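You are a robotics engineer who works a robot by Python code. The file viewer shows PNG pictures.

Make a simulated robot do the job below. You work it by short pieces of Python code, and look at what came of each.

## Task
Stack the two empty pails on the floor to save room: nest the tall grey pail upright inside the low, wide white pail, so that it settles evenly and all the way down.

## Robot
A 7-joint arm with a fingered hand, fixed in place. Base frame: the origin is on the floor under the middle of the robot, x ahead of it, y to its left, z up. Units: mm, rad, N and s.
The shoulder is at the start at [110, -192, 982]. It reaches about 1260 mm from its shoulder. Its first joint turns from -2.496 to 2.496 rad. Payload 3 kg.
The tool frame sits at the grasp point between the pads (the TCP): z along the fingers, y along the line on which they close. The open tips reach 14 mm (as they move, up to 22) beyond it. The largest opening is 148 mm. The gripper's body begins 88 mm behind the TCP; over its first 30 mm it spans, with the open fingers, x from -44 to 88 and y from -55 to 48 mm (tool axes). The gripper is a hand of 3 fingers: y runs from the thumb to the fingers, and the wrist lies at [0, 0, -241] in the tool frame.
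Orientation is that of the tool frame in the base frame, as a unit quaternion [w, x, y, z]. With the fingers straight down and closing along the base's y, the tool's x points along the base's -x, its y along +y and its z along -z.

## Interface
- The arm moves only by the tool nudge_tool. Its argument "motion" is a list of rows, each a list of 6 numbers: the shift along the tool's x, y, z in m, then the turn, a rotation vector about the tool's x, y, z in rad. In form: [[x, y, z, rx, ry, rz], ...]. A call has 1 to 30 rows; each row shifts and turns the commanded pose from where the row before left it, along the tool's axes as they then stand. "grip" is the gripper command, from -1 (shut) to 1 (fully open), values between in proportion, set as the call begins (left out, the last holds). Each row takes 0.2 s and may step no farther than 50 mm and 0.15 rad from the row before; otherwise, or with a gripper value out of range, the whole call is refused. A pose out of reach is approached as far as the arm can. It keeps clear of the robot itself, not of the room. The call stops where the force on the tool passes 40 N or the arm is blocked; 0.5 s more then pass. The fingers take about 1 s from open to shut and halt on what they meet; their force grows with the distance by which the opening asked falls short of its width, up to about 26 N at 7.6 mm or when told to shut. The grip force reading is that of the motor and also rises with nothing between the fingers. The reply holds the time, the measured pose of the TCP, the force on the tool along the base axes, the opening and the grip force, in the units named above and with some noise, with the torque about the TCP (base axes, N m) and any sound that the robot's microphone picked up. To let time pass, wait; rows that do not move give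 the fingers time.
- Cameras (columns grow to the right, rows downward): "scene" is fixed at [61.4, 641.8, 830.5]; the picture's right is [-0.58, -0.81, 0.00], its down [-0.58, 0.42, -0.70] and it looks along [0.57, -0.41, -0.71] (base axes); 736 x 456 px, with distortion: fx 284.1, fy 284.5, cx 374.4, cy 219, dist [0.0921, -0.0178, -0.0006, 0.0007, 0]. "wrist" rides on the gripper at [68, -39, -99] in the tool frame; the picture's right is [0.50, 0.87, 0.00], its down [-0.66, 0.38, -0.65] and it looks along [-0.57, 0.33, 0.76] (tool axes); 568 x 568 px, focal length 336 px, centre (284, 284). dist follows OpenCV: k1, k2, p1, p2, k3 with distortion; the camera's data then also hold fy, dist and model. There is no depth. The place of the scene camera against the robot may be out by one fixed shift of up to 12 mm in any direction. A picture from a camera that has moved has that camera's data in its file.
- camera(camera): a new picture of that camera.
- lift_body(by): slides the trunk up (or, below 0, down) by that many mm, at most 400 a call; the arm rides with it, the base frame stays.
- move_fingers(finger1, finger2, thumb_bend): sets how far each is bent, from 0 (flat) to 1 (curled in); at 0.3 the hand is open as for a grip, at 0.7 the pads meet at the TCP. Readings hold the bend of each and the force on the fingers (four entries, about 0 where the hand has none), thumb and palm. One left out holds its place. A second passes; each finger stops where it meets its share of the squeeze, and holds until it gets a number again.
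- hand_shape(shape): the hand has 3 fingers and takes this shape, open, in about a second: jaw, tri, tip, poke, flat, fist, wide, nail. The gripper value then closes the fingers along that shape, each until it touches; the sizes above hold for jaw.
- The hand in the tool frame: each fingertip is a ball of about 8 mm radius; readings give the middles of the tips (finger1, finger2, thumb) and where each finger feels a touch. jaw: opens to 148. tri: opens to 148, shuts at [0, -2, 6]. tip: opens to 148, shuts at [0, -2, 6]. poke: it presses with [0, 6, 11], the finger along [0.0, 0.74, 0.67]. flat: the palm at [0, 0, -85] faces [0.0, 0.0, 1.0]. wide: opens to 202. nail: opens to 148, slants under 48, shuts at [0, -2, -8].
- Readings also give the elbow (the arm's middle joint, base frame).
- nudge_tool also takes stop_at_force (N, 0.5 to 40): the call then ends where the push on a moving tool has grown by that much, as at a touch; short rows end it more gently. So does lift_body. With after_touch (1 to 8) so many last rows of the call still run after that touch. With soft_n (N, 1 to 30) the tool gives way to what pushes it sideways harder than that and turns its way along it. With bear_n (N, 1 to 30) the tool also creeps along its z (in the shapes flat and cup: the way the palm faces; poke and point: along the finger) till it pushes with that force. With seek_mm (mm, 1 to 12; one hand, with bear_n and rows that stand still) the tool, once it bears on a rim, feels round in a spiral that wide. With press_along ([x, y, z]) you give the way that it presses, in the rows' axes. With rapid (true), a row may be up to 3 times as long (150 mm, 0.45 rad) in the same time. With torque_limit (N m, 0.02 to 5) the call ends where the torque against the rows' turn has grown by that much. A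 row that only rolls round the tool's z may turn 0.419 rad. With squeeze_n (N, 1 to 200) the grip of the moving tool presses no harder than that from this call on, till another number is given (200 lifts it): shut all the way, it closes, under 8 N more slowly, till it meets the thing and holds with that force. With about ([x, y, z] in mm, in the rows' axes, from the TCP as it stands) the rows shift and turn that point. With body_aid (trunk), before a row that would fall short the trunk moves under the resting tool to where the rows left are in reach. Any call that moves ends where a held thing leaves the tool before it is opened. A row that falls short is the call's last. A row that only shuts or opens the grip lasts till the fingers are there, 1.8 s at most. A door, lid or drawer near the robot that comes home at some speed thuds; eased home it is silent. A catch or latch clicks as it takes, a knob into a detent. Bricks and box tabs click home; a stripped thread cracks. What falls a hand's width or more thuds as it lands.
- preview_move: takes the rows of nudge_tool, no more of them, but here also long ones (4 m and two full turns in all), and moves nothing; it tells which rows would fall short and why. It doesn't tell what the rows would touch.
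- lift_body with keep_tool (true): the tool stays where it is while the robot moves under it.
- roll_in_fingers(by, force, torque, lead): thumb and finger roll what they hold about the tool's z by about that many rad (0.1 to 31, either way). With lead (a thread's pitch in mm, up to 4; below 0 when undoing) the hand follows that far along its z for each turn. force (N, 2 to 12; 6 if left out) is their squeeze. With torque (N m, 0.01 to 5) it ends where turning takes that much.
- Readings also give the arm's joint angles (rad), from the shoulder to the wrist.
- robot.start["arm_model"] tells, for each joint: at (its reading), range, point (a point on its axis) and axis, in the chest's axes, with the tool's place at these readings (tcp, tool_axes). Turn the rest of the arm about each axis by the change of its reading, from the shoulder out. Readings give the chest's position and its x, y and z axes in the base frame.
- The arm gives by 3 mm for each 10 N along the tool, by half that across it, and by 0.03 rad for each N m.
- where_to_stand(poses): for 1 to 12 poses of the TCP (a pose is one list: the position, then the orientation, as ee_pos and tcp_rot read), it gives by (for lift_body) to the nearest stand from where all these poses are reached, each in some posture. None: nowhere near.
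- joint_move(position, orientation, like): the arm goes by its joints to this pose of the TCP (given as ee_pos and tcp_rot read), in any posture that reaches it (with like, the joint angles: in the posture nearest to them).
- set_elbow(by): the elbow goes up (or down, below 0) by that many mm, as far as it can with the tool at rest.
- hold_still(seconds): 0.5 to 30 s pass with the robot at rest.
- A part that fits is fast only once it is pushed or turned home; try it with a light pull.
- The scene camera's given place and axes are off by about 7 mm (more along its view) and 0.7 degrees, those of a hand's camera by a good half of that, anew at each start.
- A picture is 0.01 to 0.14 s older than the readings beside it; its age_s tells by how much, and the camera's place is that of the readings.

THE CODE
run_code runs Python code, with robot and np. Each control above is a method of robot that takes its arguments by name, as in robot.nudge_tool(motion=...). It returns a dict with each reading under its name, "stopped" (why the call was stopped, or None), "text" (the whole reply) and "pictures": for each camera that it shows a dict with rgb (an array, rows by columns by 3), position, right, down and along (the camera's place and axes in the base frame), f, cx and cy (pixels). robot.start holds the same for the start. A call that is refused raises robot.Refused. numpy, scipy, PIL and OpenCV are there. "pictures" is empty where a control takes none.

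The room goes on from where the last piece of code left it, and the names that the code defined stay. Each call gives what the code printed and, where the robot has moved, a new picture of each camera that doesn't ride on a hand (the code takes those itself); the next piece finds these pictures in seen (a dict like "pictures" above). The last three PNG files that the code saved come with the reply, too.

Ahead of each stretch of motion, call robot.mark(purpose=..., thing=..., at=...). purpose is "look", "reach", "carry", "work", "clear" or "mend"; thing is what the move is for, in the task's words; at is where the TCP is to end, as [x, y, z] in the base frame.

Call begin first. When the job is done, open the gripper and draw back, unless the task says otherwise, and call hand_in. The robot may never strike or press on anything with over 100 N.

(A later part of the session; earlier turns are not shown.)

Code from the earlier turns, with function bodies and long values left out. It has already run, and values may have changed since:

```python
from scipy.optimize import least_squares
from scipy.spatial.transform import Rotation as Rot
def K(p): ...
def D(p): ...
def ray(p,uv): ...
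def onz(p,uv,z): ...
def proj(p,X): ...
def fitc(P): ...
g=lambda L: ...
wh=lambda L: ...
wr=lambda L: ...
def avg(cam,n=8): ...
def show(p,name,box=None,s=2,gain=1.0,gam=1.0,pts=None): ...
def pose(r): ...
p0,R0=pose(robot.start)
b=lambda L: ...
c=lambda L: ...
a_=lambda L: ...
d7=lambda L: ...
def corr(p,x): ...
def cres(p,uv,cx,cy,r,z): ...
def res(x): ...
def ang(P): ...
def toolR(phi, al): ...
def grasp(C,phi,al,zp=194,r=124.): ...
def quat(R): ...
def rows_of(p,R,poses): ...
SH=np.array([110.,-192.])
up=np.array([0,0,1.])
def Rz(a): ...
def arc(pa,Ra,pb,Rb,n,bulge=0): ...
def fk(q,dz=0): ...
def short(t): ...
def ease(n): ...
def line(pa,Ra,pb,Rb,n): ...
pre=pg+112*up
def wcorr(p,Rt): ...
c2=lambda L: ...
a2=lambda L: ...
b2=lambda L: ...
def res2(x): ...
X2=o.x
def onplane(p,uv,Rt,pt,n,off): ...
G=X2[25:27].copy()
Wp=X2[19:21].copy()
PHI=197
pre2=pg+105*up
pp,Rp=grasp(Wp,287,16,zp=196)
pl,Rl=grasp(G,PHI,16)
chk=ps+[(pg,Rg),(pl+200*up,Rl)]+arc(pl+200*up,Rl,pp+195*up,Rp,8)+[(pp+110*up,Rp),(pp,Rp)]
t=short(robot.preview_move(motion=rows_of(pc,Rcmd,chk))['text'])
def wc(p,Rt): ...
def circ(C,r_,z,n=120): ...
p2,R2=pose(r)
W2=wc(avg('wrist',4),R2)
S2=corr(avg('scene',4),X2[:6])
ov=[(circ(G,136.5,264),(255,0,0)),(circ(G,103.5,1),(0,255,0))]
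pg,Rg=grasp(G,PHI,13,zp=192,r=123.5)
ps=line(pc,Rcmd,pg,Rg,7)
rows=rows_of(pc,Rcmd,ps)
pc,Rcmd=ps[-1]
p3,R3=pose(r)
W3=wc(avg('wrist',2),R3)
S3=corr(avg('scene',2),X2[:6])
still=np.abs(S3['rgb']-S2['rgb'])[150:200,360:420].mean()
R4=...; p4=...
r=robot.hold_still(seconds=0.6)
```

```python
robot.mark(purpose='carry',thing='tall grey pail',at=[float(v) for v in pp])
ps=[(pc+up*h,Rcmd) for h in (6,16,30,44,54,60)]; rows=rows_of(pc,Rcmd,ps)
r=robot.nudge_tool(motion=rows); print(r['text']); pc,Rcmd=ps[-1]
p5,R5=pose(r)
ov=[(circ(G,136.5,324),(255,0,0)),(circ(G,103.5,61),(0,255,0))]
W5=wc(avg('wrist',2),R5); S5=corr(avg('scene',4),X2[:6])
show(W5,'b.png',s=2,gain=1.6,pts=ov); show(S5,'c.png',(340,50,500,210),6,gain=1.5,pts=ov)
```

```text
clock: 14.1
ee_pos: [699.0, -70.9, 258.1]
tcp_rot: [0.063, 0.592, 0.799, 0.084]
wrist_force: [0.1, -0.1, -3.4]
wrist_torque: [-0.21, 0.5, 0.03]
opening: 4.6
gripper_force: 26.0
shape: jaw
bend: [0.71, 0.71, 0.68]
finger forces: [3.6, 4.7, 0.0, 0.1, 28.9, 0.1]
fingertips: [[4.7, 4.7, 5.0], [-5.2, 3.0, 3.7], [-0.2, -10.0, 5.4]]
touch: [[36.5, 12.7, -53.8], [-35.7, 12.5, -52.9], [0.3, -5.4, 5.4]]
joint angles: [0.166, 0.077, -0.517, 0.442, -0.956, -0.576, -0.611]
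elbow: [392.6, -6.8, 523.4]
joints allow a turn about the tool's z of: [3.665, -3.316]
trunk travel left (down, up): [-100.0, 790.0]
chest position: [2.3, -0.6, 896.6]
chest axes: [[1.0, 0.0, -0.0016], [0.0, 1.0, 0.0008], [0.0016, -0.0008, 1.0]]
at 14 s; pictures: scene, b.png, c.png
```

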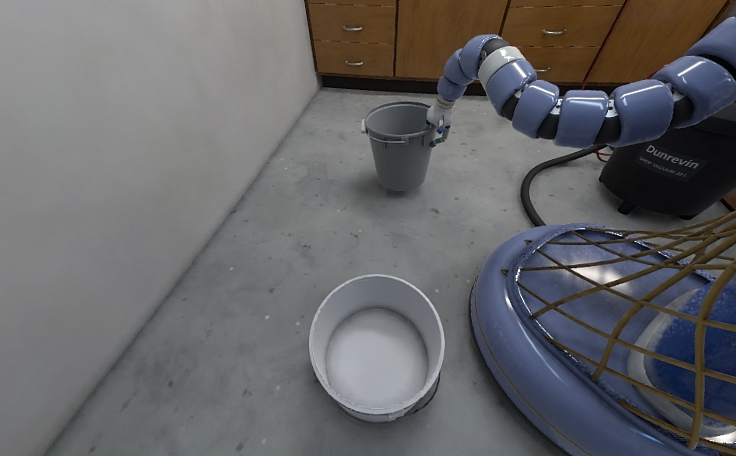

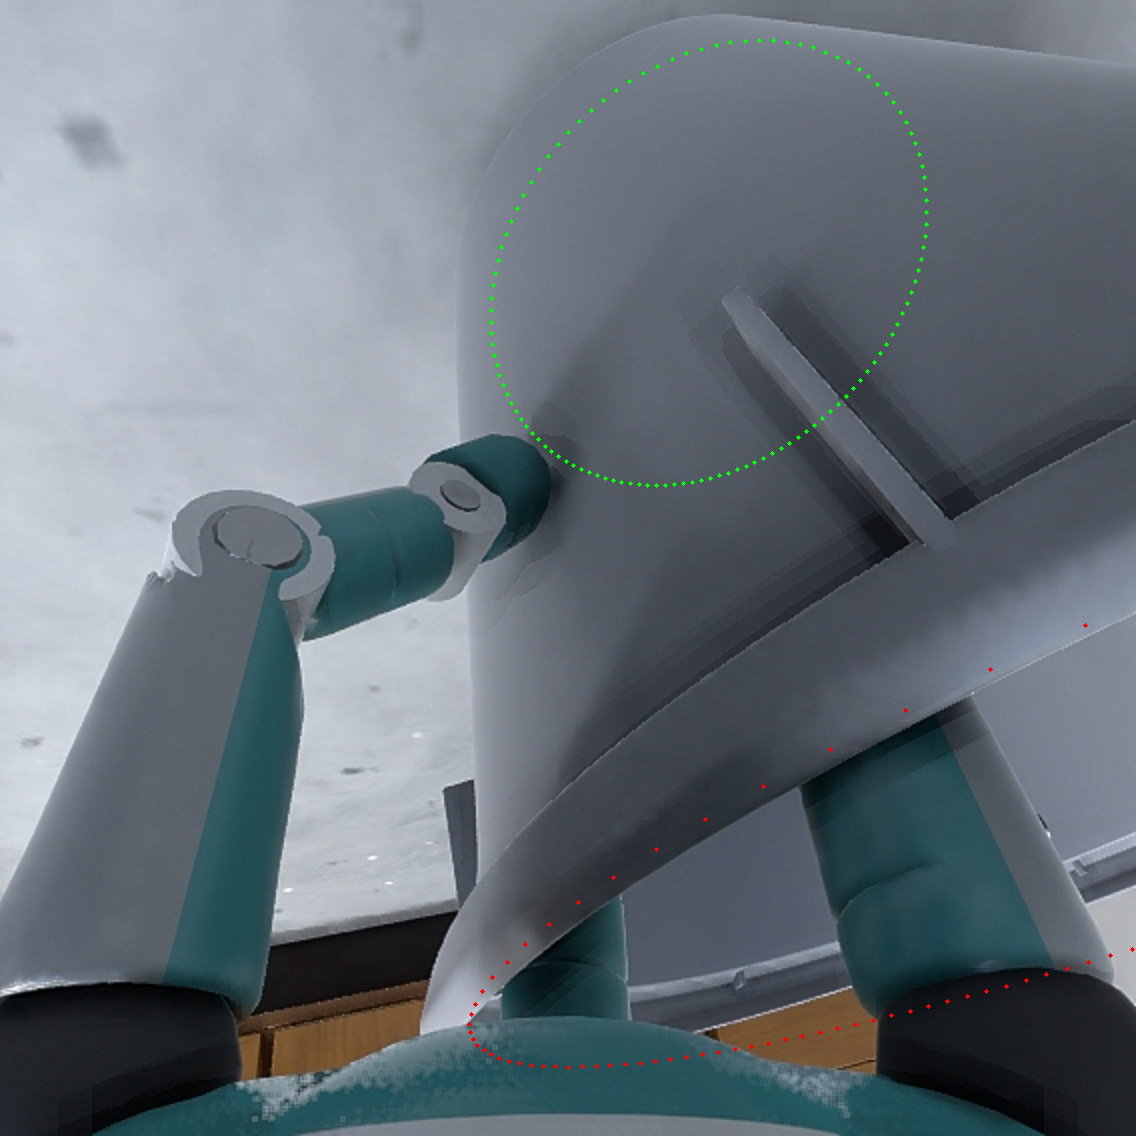

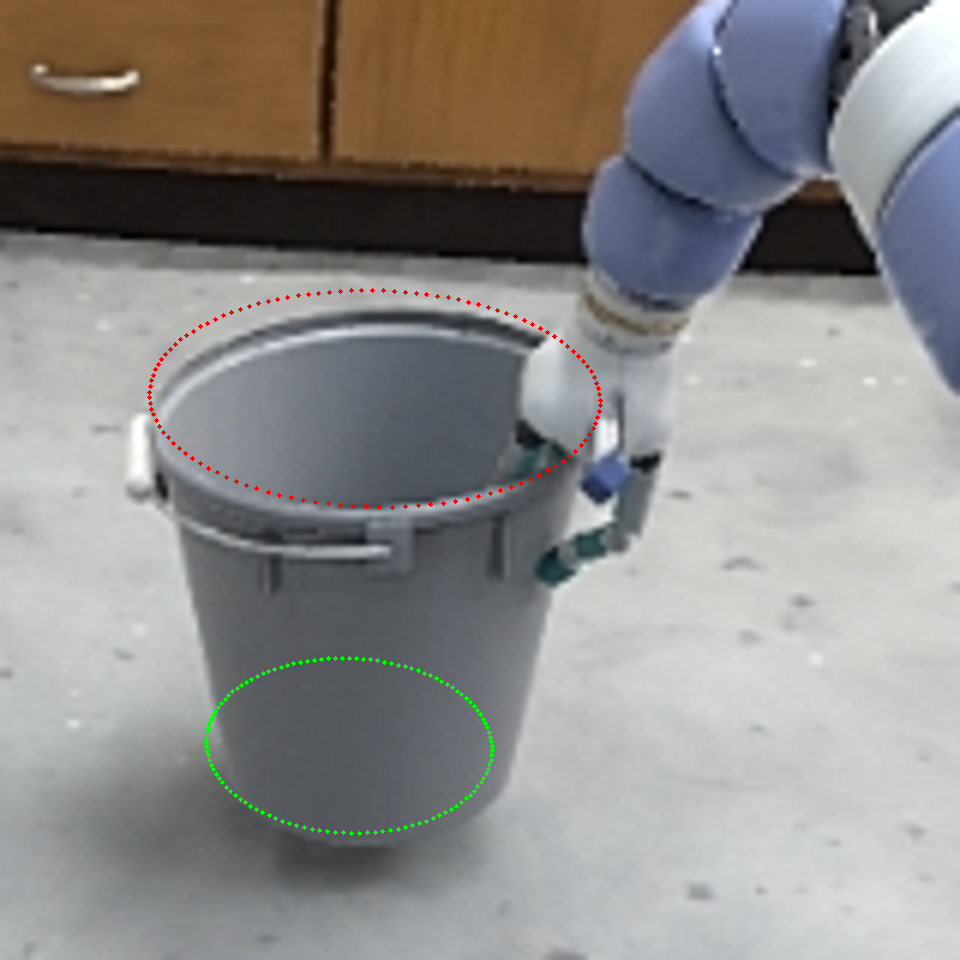

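```python
def c3res(p,uv,Rp_,tp,r_,z):
    C=proj(p,circ((0,0),r_,z,1440)@Rp_.T+tp); m=C.mean(0); out=[]
    for u in uv:
        i=np.argmin(((C-u)**2).sum(1)); t=C[(i+1)%1439]-C[i-1]; t/=np.linalg.norm(t)
        n=np.array([t[1],-t[0]]); n*=np.sign(n@(C[i]-m)); out.append((u-C[i])@n)
    return np.array(out)
e6=lambda L:(np.array(L)+.5)/6-.5+[340,50]
pinch_t=np.array([0,-2.5,5.5])
pinch_p=p4+R4@pinch_t-np.r_[G,0]   # pinch point in the pail's frame (axes as base at the grasp)
def fitpail(obs,pt,Rt,Rnom):
    def f(x):
        Rp_=Rot.from_rotvec(x[:3]).as_matrix()@Rnom; tp=pt+Rt@pinch_t+x[3:]-Rp_@pinch_p
        return np.concatenate([c3res(p,uv,Rp_,tp,r_,z)/s_ for p,uv,r_,z,s_ in obs]+[x[3:]/2.,x[2:3]/0.02])
    o=least_squares(f,np.zeros(6),x_scale=[.01]*3+[2]*3); x=o.x
    Rp_=Rot.from_rotvec(x[:3]).as_matrix()@Rnom; tp=pt+Rt@pinch_t+x[3:]-Rp_@pinch_p
    print('rot',np.degrees(x[:3]),'slip',x[3:],'rms',np.sqrt(np.mean(o.fun**2)),'bottom centre',tp,'axis',Rp_[:,2]); return Rp_,tp
obs=[(S5,e6([(160,398),(210,355),(290,320),(380,307),(460,312),(530,333)]),136.7,264,.6),
     (S5,e6([(175,412),(220,372),(300,343),(380,333),(460,337),(520,355)]),131.5,250,.6),
     (S5,e6([(185,468),(250,498),(330,513),(400,514),(470,503)]),137,264,1.),
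     (S5,e6([(250,800),(300,833),(370,847),(440,838),(495,808)]),103.5,1,.8),
     (W5,wr([(720,14),(660,23),(590,57),(530,108),(485,175),(462,240)]),103.5,1,1.5),
     (W5,wr([(650,995),(720,976),(800,950),(1080,860),(1130,838)]),131.5,250,3.)]
Rp5,tp5=fitpail(obs,p5,R5,np.eye(3))
ov=[(circ((0,0),136.5,264)@Rp5.T+tp5,(255,0,0)),(circ((0,0),103.5,1)@Rp5.T+tp5,(0,255,0))]
show(W5,'b.png',s=1.5,gain=1.6,pts=ov); show(S5,'c.png',(340,50,500,210),6,gain=1.5,pts=ov)
```

```text
rot [-1.38  3.04 -0.4 ] slip [-2.78 -1.41  0.55] rms 0.7270728327773005 bottom centre [804.56 -41.76  52.37] axis [0.05 0.02 1.  ]
at 14 s; pictures: b.png, c.png
```

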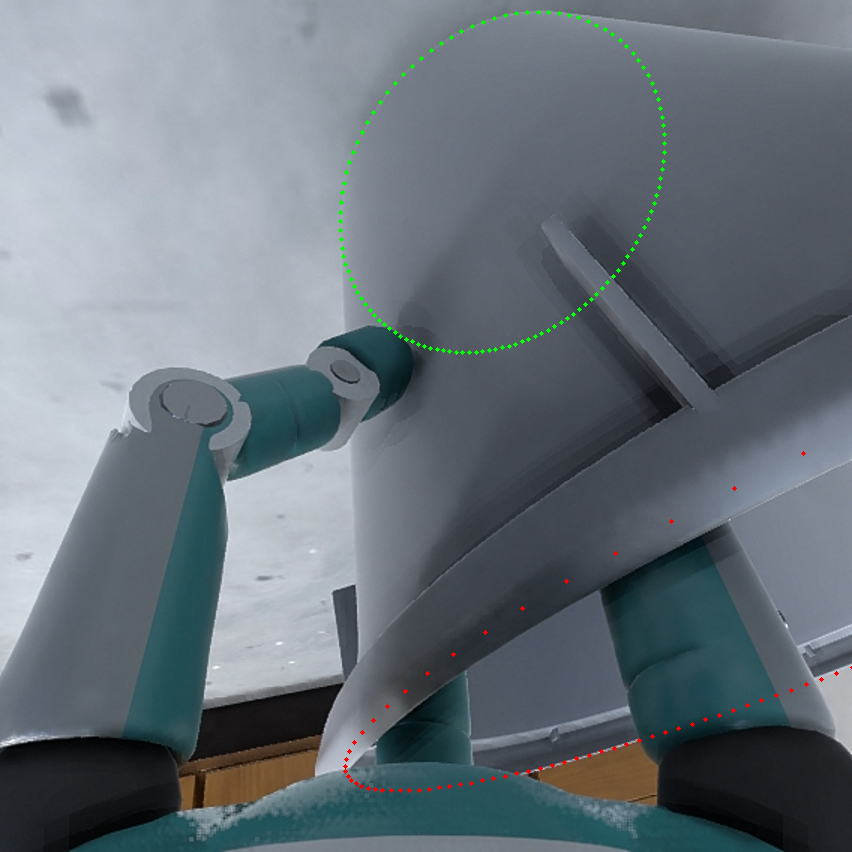

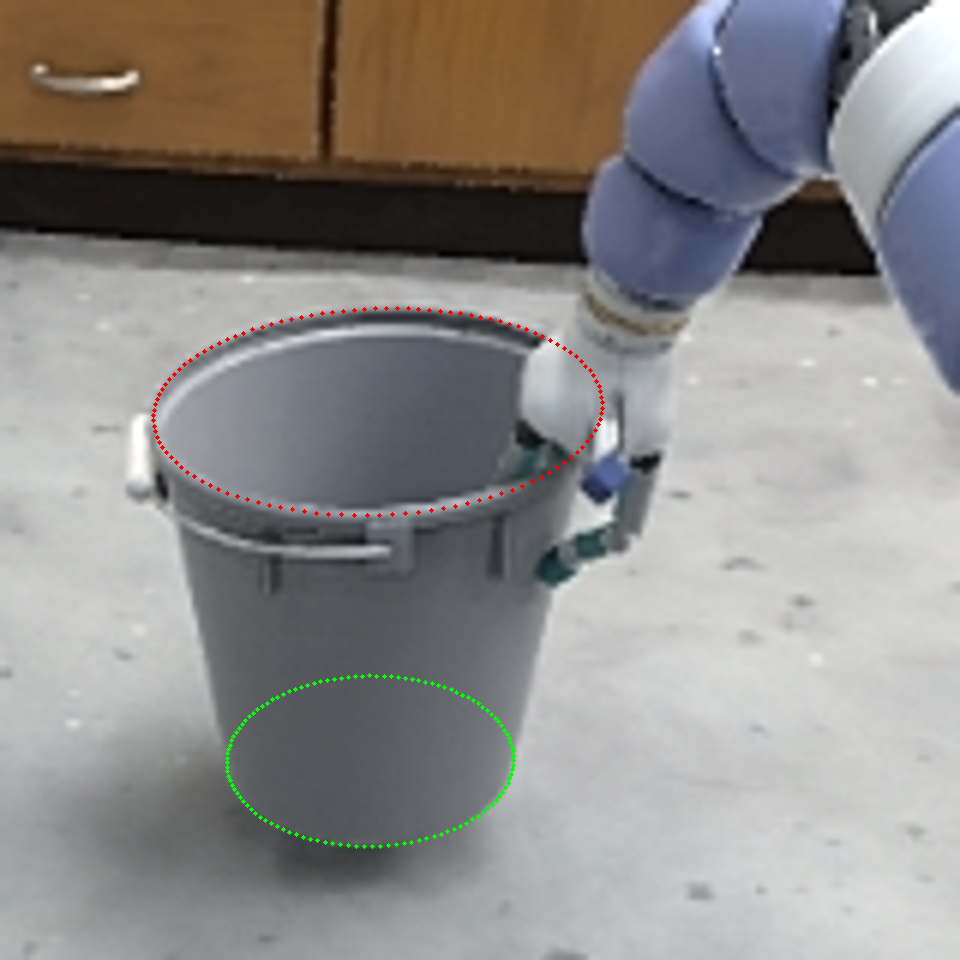

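```python
def cmd_for(Rdes,tdes,Rp_,tp,pc,Rcmd):
    M=Rdes@Rp_.T; return tdes+M@(pc-tp),M@Rcmd
pov,Rov=cmd_for(Rz(np.radians(90)),np.r_[Wp,205],Rp5,tp5,pc,Rcmd); print(pov,Rov[:,2])
def carry(pa,Ra,pb,Rb,n):
    a=pa[:2]-SH; b_=pb[:2]-SH
    ra,rb_=np.linalg.norm(a),np.linalg.norm(b_); ta,tb=np.arctan2(a[1],a[0]),np.arctan2(b_[1],b_[0])
    Rl=Rz(-np.radians(90))@Rb; lv=Rot.from_matrix(Rl@Ra.T).as_rotvec(); out=[]
    v=np.minimum(np.minimum((np.arange(n)+1)/6,(n-np.arange(n))/5),1); S_=np.cumsum(v)/v.sum()
    for i,s_ in enumerate(S_):
        u=min((i+1)/13,1); h=u*u*(3-2*u)
        r_=ra+(rb_-ra)*s_; t=ta+(tb-ta)*s_
        out.append((np.r_[SH+r_*np.array([np.cos(t),np.sin(t)]),pa[2]+(pb[2]-pa[2])*h],Rz(np.radians(90)*s_)@Rot.from_rotvec(lv*min(1,2*u)).as_matrix()@Ra))
    return out
ps=carry(pc,Rcmd,pov,Rov,26); rows=rows_of(pc,Rcmd,ps); A=np.array(rows)
print(np.linalg.norm(A[:,:3],axis=1).max(),np.linalg.norm(A[:,3:],axis=1).max())
for q,Q in ps[::3]:
    t_=q+Q@Rcmd.T@(tp5-pc); print(t_,round(np.linalg.norm(t_[:2]-Wp)),round(np.linalg.norm(t_[:2])))
t=short(robot.preview_move(motion=rows_of(pc,Rcmd,ps+[(pov-100*up,Rov),(pov-207*up,Rov)]))['text']); print(t)
assert t=='ok'
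robot.mark(purpose='carry',thing='tall grey pail',at=[float(v) for v in pov-201*up])
r=robot.nudge_tool(motion=rows); print(r['text']); pc,Rcmd=ps[-1]
p6,R6=pose(r)
W6=wc(avg('wrist',2),R6); S6=corr(avg('scene',4),X2[:6])
ov=[(circ(Wp,136.5,469),(255,0,0)),(circ(Wp,103.5,206),(0,255,0)),(circ(Wp,145.6,159.5),(0,0,255))]
show(W6,'b.png',s=2,gain=1.6,pts=ov); show(S6,'c.png',(240,150,520,440),3.6,gain=1.3,pts=ov)
```

```text
[316.81 356.92 404.87] [-0.09  0.27 -0.96]
0.03278682915589488 0.07468284300060603
[804.74 -35.02  55.79] 728 806
[793.84  20.33  89.31] 682 794
[756.13 118.72 140.38] 591 765
[697.46 211.6  185.26] 490 729
[625.27 293.45 205.  ] 387 691
[541.66 362.26 205.  ] 282 652
[449.04 416.47 205.  ] 176 612
[350.   454.94 205.  ] 70 574
[288.64 470.16 205.  ] 7 552
ok
clock: 19.8
ee_pos: [317.2, 358.2, 404.4]
tcp_rot: [-0.026, -0.15, 0.978, 0.141]
wrist_force: [0.0, -0.4, -5.3]
wrist_torque: [-0.52, -0.21, 0.0]
opening: 4.1
gripper_force: 26.0
shape: jaw
bend: [0.71, 0.71, 0.68]
finger forces: [4.1, 4.9, 0.1, 0.0, 28.3, 0.1]
fingertips: [[4.6, 2.6, 4.7], [-5.2, 3.0, 3.7], [-0.1, -11.2, 5.4]]
touch: [[37.0, 12.4, -52.2], [-36.0, 11.6, -52.7], [0.3, -6.9, 5.4]]
joint angles: [-0.909, 0.138, -0.614, 0.525, -1.169, -0.691, -1.384]
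elbow: [108.7, 169.8, 630.0]
joints allow a turn about the tool's z of: [4.363, -1.571]
trunk travel left (down, up): [-100.0, 790.0]
chest position: [0.4, 0.3, 899.5]
chest axes: [[1.0, 0.0, -0.0005], [0.0, 1.0, -0.0003], [0.0005, 0.0003, 1.0]]
at 20 s; pictures: scene, b.png, c.png
```

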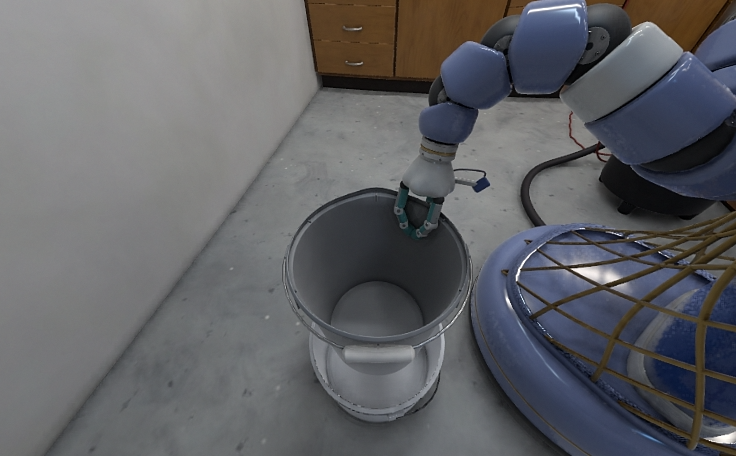

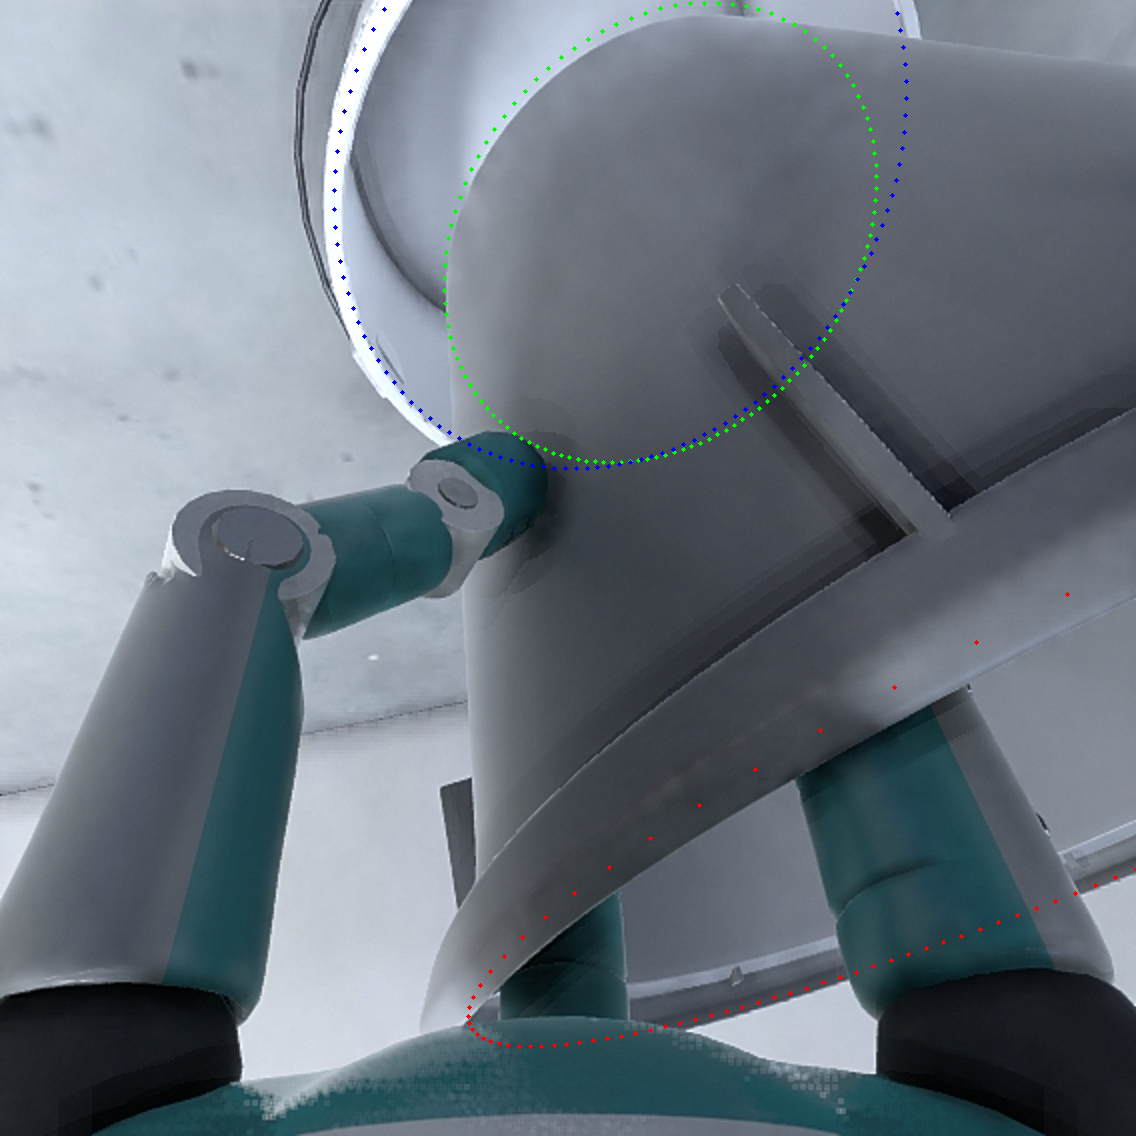

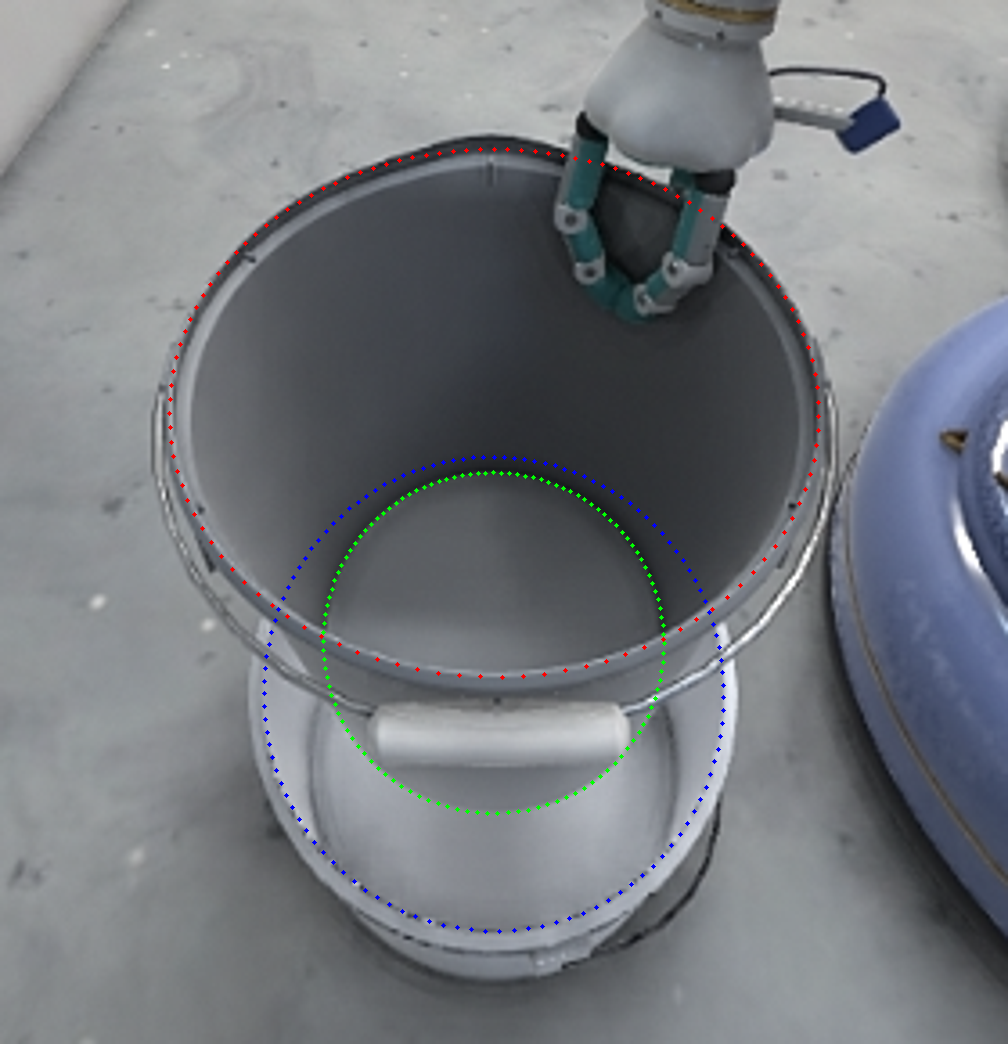

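```python
ps=line(pc,Rcmd,pc-185*up,Rcmd,11); rows=rows_of(pc,Rcmd,ps)
r=robot.nudge_tool(motion=rows); print(r['text']); pc,Rcmd=ps[-1]
if r['stopped'] is None and r['wrist_force'][2]<-2:
    ps=[(pc-h*up,Rcmd) for h in np.arange(3,25,3)]; rows=rows_of(pc,Rcmd,ps)
    r=robot.nudge_tool(motion=rows,stop_at_force=3.5); print(r['text'])
p7,R7=pose(r)
W7=wc(avg('wrist',2),R7); S7=corr(avg('scene',4),X2[:6])
ov=[(circ(Wp,136.5,268),(255,0,0)),(circ(Wp,103.5,5),(0,255,0)),(circ(Wp,145.6,159.5),(0,0,255))]
show(W7,'b.png',s=2,gain=1.6,pts=ov); show(S7,'c.png',(280,220,480,440),5,gain=1.3,pts=ov)
```

```text
clock: 22.7
ee_pos: [316.7, 356.6, 218.6]
tcp_rot: [-0.026, -0.15, 0.978, 0.141]
wrist_force: [-0.4, -0.4, -4.0]
wrist_torque: [-0.52, -0.16, 0.02]
opening: 4.2
gripper_force: 26.3
shape: jaw
bend: [0.71, 0.72, 0.68]
finger forces: [3.9, 4.9, 0.0, 0.0, 29.3, 0.1]
fingertips: [[4.8, 1.4, 4.6], [-5.1, 2.3, 3.9], [-0.1, -11.6, 5.9]]
touch: [[36.6, 11.5, -53.0], [-36.0, 12.3, -52.6], [0.2, -7.8, 5.9]]
joint angles: [-0.686, 0.049, -0.536, 0.433, -0.813, -0.576, -1.281]
elbow: [128.4, 128.8, 507.4]
joints allow a turn about the tool's z of: [4.189, -2.618]
trunk travel left (down, up): [-100.0, 790.0]
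chest position: [0.4, -0.4, 891.5]
chest axes: [[1.0, 0.0, -0.0005], [0.0, 1.0, -0.0001], [0.0005, 0.0001, 1.0]]
clock: 24.7
ee_pos: [316.7, 356.8, 204.0]
tcp_rot: [-0.027, -0.149, 0.978, 0.143]
wrist_force: [-0.1, 0.5, -2.6]
wrist_torque: [-0.39, -0.15, 0.02]
opening: 4.2
gripper_force: 25.7
shape: jaw
bend: [0.71, 0.72, 0.68]
finger forces: [3.0, 3.6, 0.0, 0.0, 28.7, 0.1]
fingertips: [[4.8, 1.4, 4.6], [-5.1, 2.3, 3.9], [-0.1, -11.6, 5.9]]
touch: [[37.7, 12.3, -51.4], [-36.2, 12.8, -52.9], [0.3, -8.1, 5.8]]
joint angles: [-0.658, 0.044, -0.529, 0.422, -0.787, -0.564, -1.276]
elbow: [132.6, 125.1, 495.0]
joints allow a turn about the tool's z of: [4.189, -1.92]
trunk travel left (down, up): [-94.0, 796.0]
chest position: [0.4, -0.4, 891.4]
chest axes: [[1.0, 0.0, -0.0005], [0.0, 1.0, -0.0001], [0.0005, 0.0001, 1.0]]
stopped in row 8: the force on the tool changed by as much as was asked; the commanded pose now lies on the row's line, as far along as the tool got
at 25 s; pictures: scene, b.png, c.png
```

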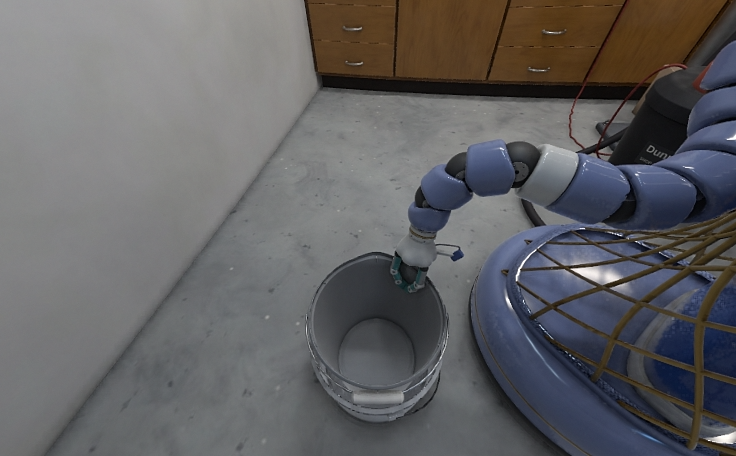

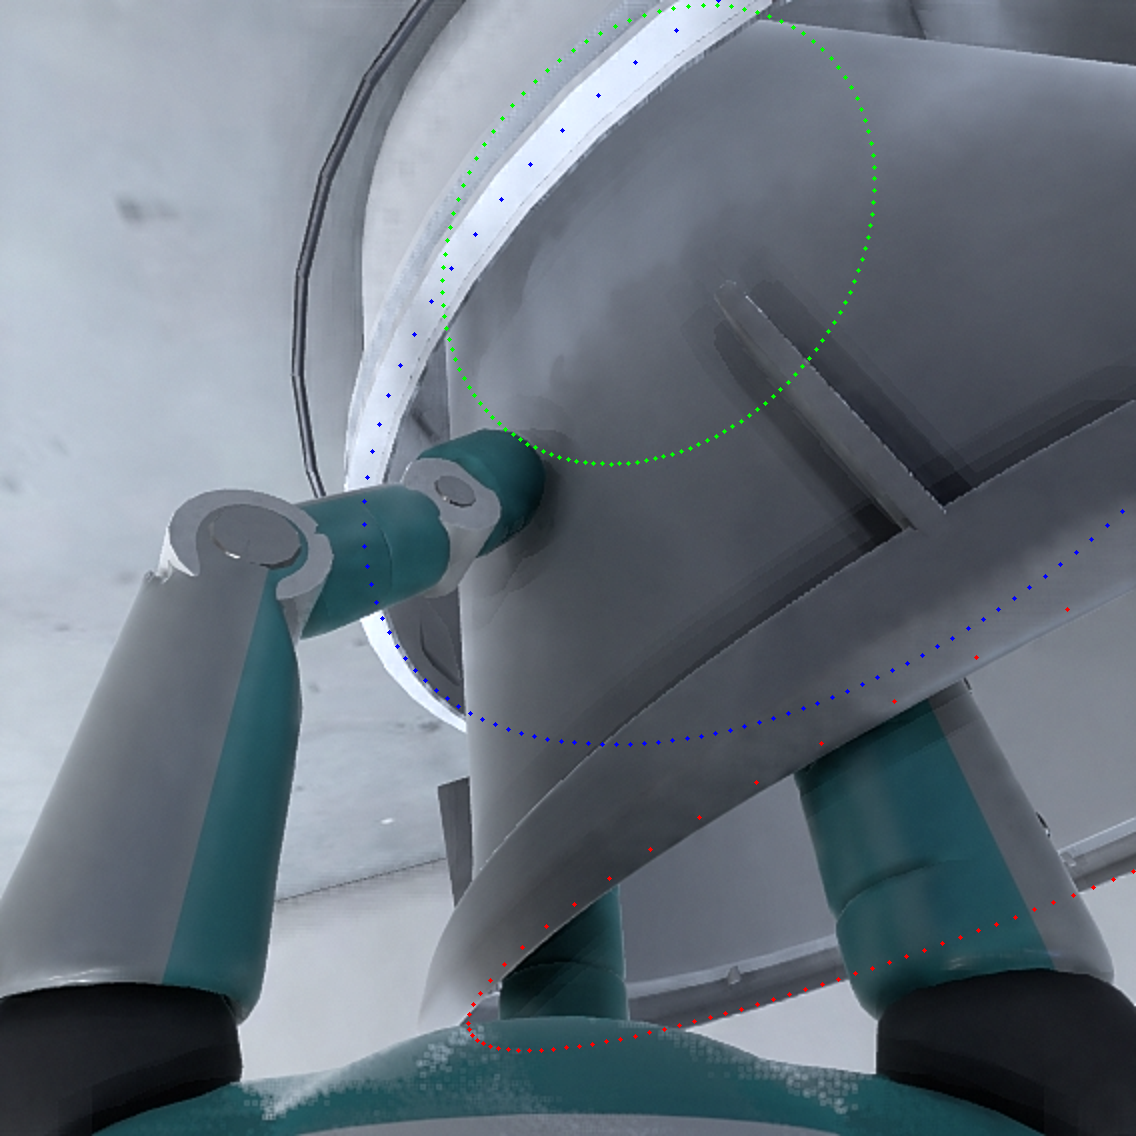

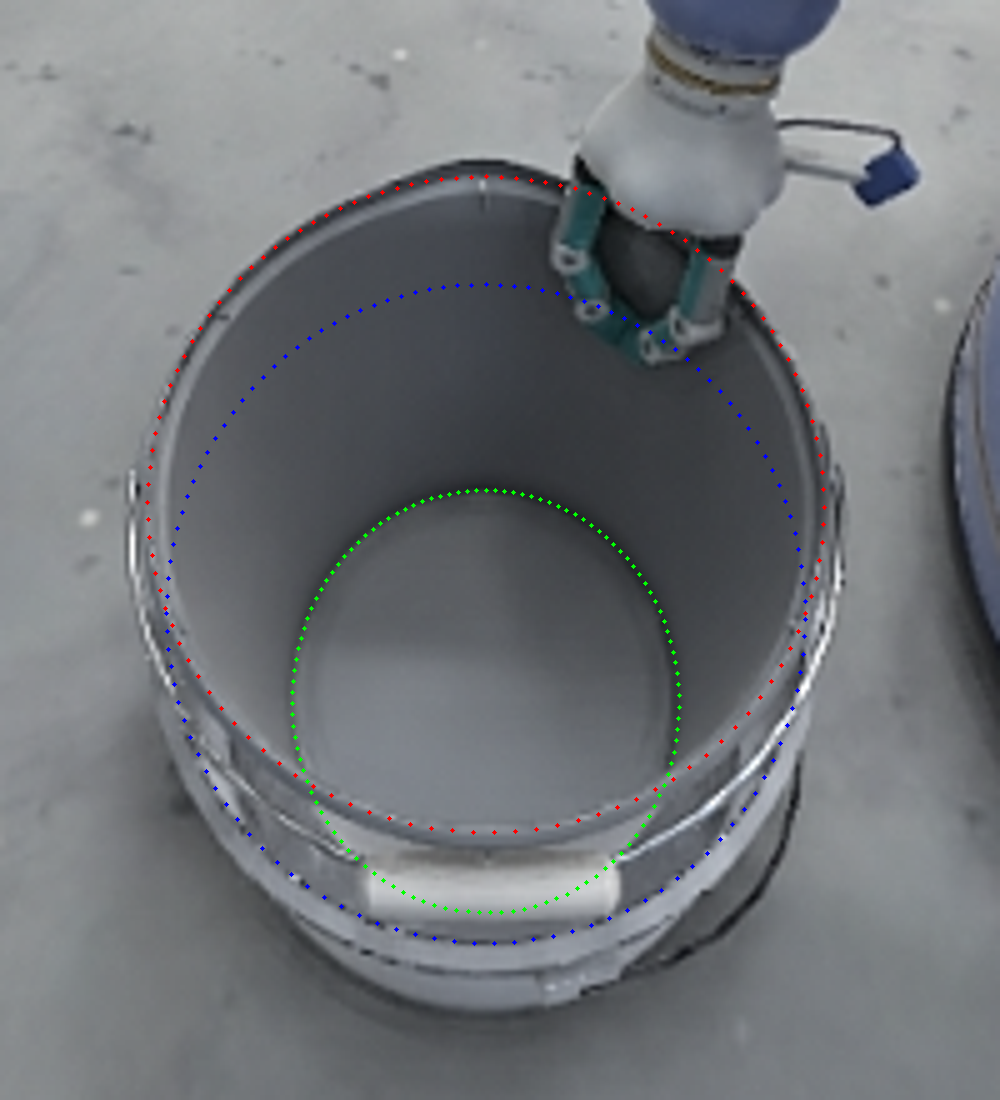

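```python
pc=p7.copy()
pend=pc+np.array([15,-10,185.])
ps=[(pc+h*up,Rcmd) for h in (10,30,58,88,118)]+[(pc+np.array([4,-3,146.]),Rcmd),(pc+np.array([10,-7,170.]),Rcmd),(pend,Rcmd)]
rows=rows_of(pc,Rcmd,ps); t=short(robot.preview_move(motion=rows)['text']); print(t); assert t=='ok'
robot.mark(purpose='clear',thing='tall grey pail',at=[float(v) for v in pend])
r=robot.nudge_tool(motion=[[0]*6],grip=0.2); print(r['text'])
if r['opening']>70 and max(r['finger forces'])<1.5:
    r=robot.nudge_tool(motion=rows); print(r['text']); pc=pend
p8,R8=pose(r)
W8=wc(avg('wrist',2),R8); S8=corr(avg('scene',6),X2[:6])
show(W8,'b.png',s=2,gain=1.6,pts=ov); show(S8,'c.png',(280,220,480,440),5,gain=1.3,pts=ov);show(S8,'a.png',(280,220,480,440),5,gain=1.3)
```

```text
ok
clock: 26.1
ee_pos: [316.9, 356.7, 203.8]
tcp_rot: [-0.025, -0.15, 0.979, 0.139]
wrist_force: [-0.7, -0.2, -0.2]
mean force: [0.43, -0.09, -0.71]
wrist_torque: [-0.03, -0.02, -0.02]
opening: 88.7
gripper_force: 0.0
shape: jaw
bend: [0.46, 0.46, 0.46]
finger forces: [0.0, 0.1, 0.0, 0.0, 0.0, 0.0]
fingertips: [[45.9, 26.9, 6.1], [-45.2, 26.1, 5.4], [0.4, -53.7, 6.0]]
joint angles: [-0.663, 0.045, -0.527, 0.422, -0.792, -0.564, -1.272]
elbow: [130.1, 127.0, 493.3]
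joints allow a turn about the tool's z of: [4.189, -1.92]
trunk travel left (down, up): [-94.0, 796.0]
chest position: [0.3, -0.6, 891.5]
chest axes: [[1.0, 0.0, -0.0004], [0.0, 1.0, 0.0001], [0.0004, -0.0001, 1.0]]
clock: 28.6
ee_pos: [332.9, 347.5, 389.4]
tcp_rot: [-0.025, -0.15, 0.979, 0.139]
wrist_force: [-0.3, 1.3, 0.2]
wrist_torque: [-0.03, 0.0, 0.01]
opening: 88.8
gripper_force: 0.1
shape: jaw
bend: [0.46, 0.46, 0.46]
finger forces: [0.0, 0.0, 0.0, 0.1, 0.0, 0.1]
fingertips: [[46.0, 26.1, 5.8], [-45.2, 26.1, 5.4], [0.4, -53.7, 6.0]]
joint angles: [-0.871, 0.124, -0.599, 0.522, -1.115, -0.684, -1.401]
elbow: [121.2, 164.2, 617.4]
joints allow a turn about the tool's z of: [4.363, -1.571]
trunk travel left (down, up): [-109.0, 781.0]
chest position: [1.4, -1.0, 906.0]
chest axes: [[1.0, 0.0, -0.0004], [0.0, 1.0, 0.0], [0.0004, 0.0, 1.0]]
at 29 s; pictures: scene, b.png, c.png, a.png
```

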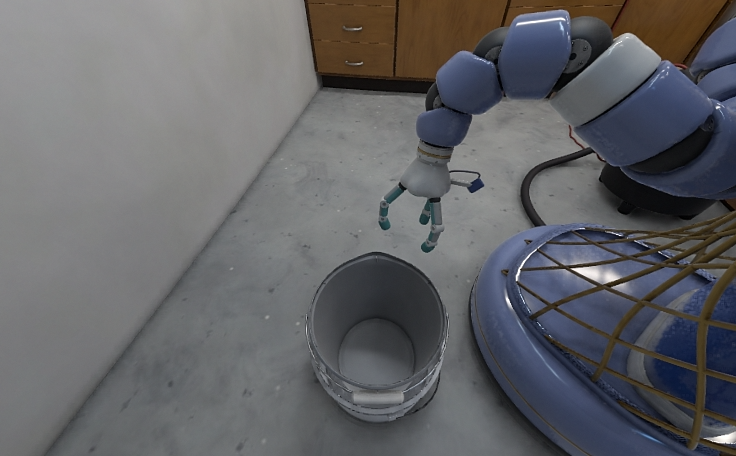

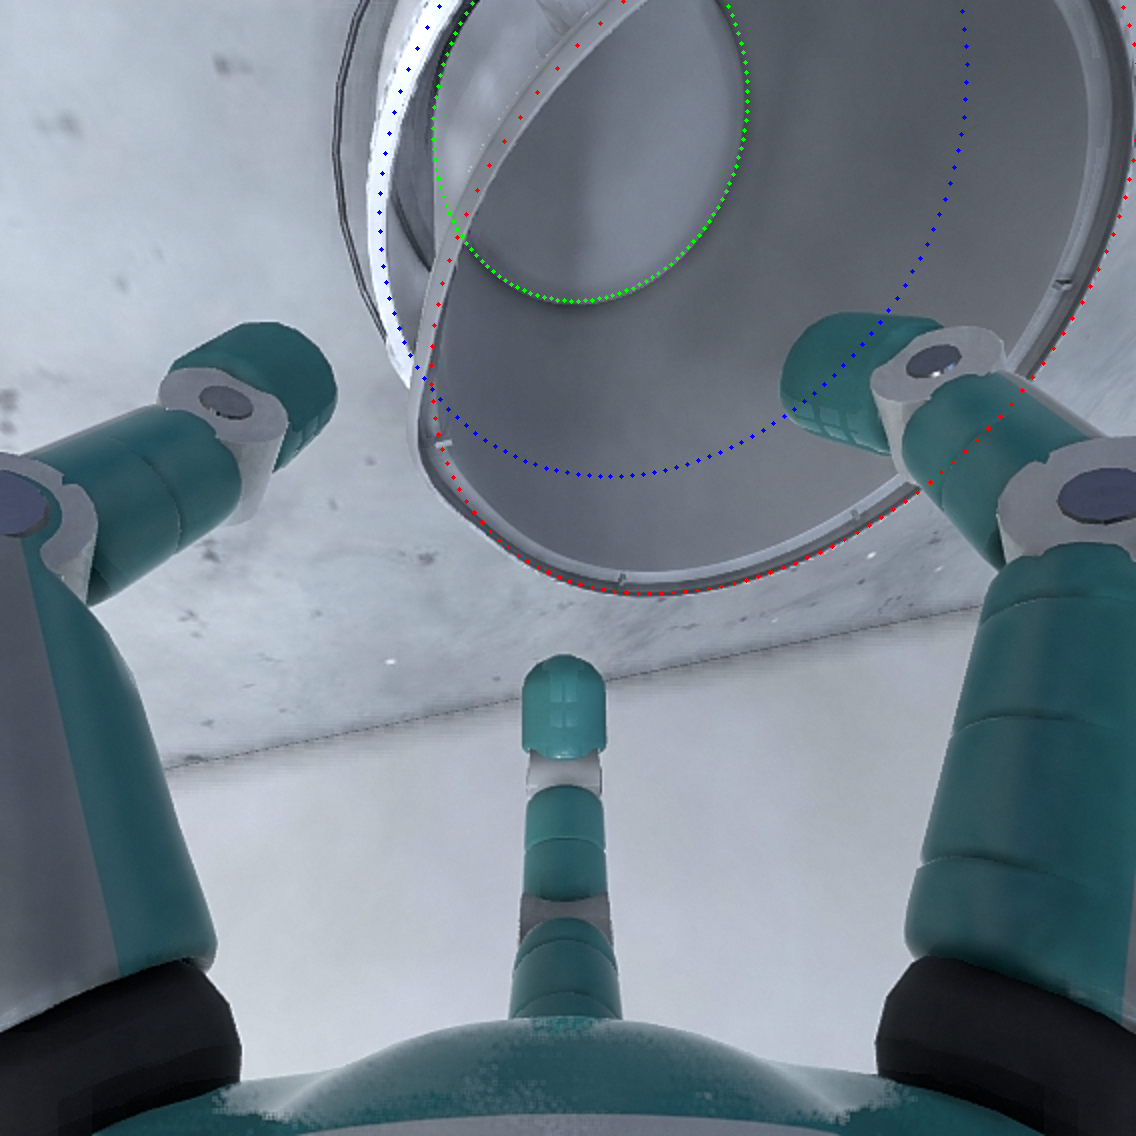

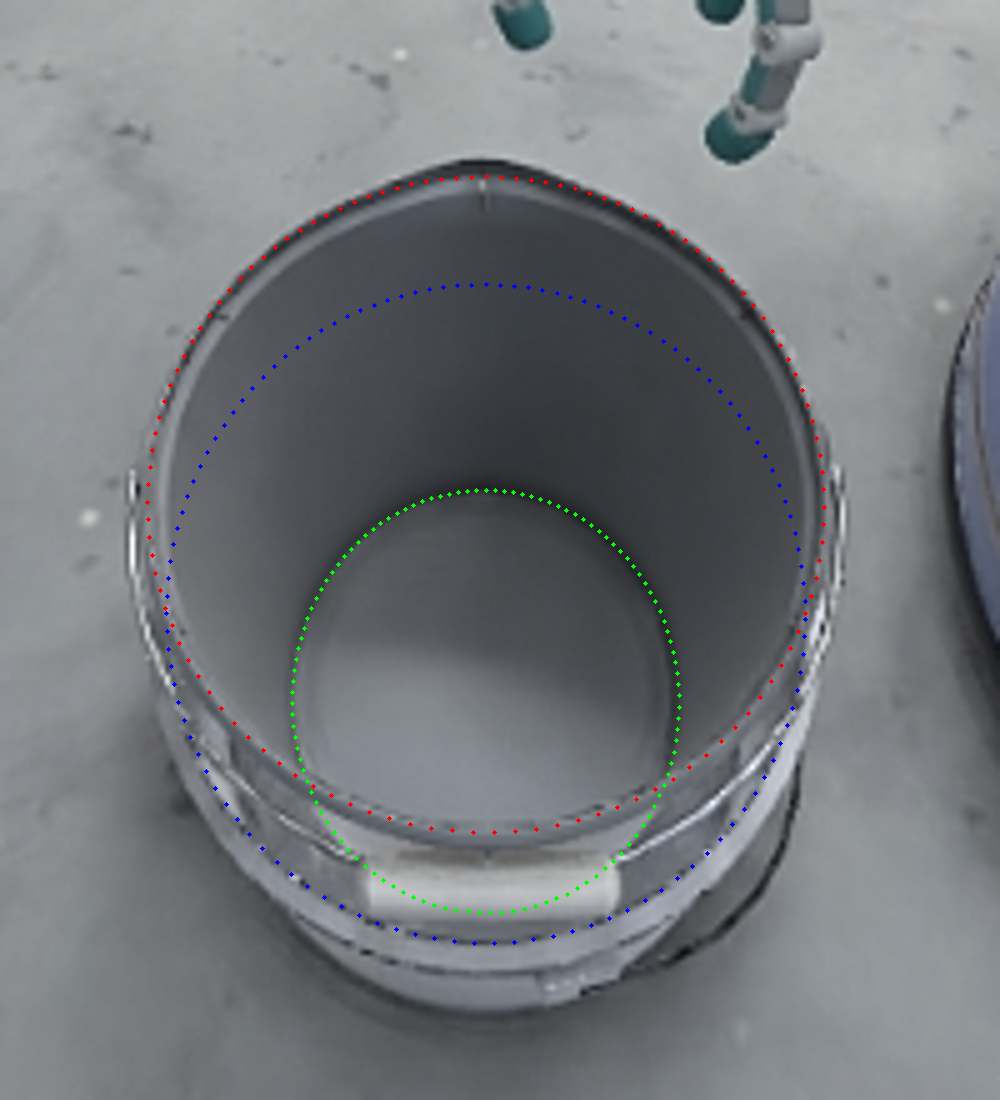

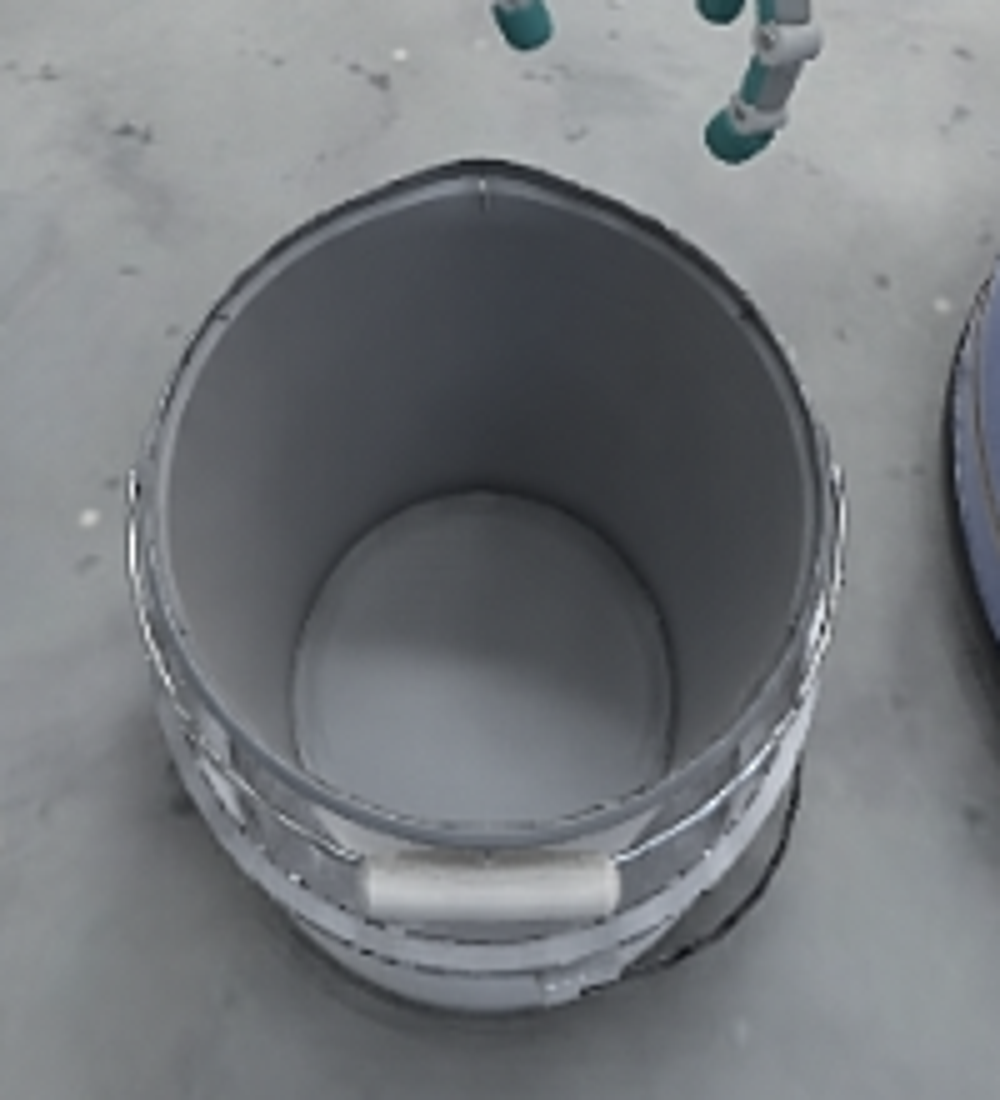

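Request:
hand_in()

```text
Handed in.
```

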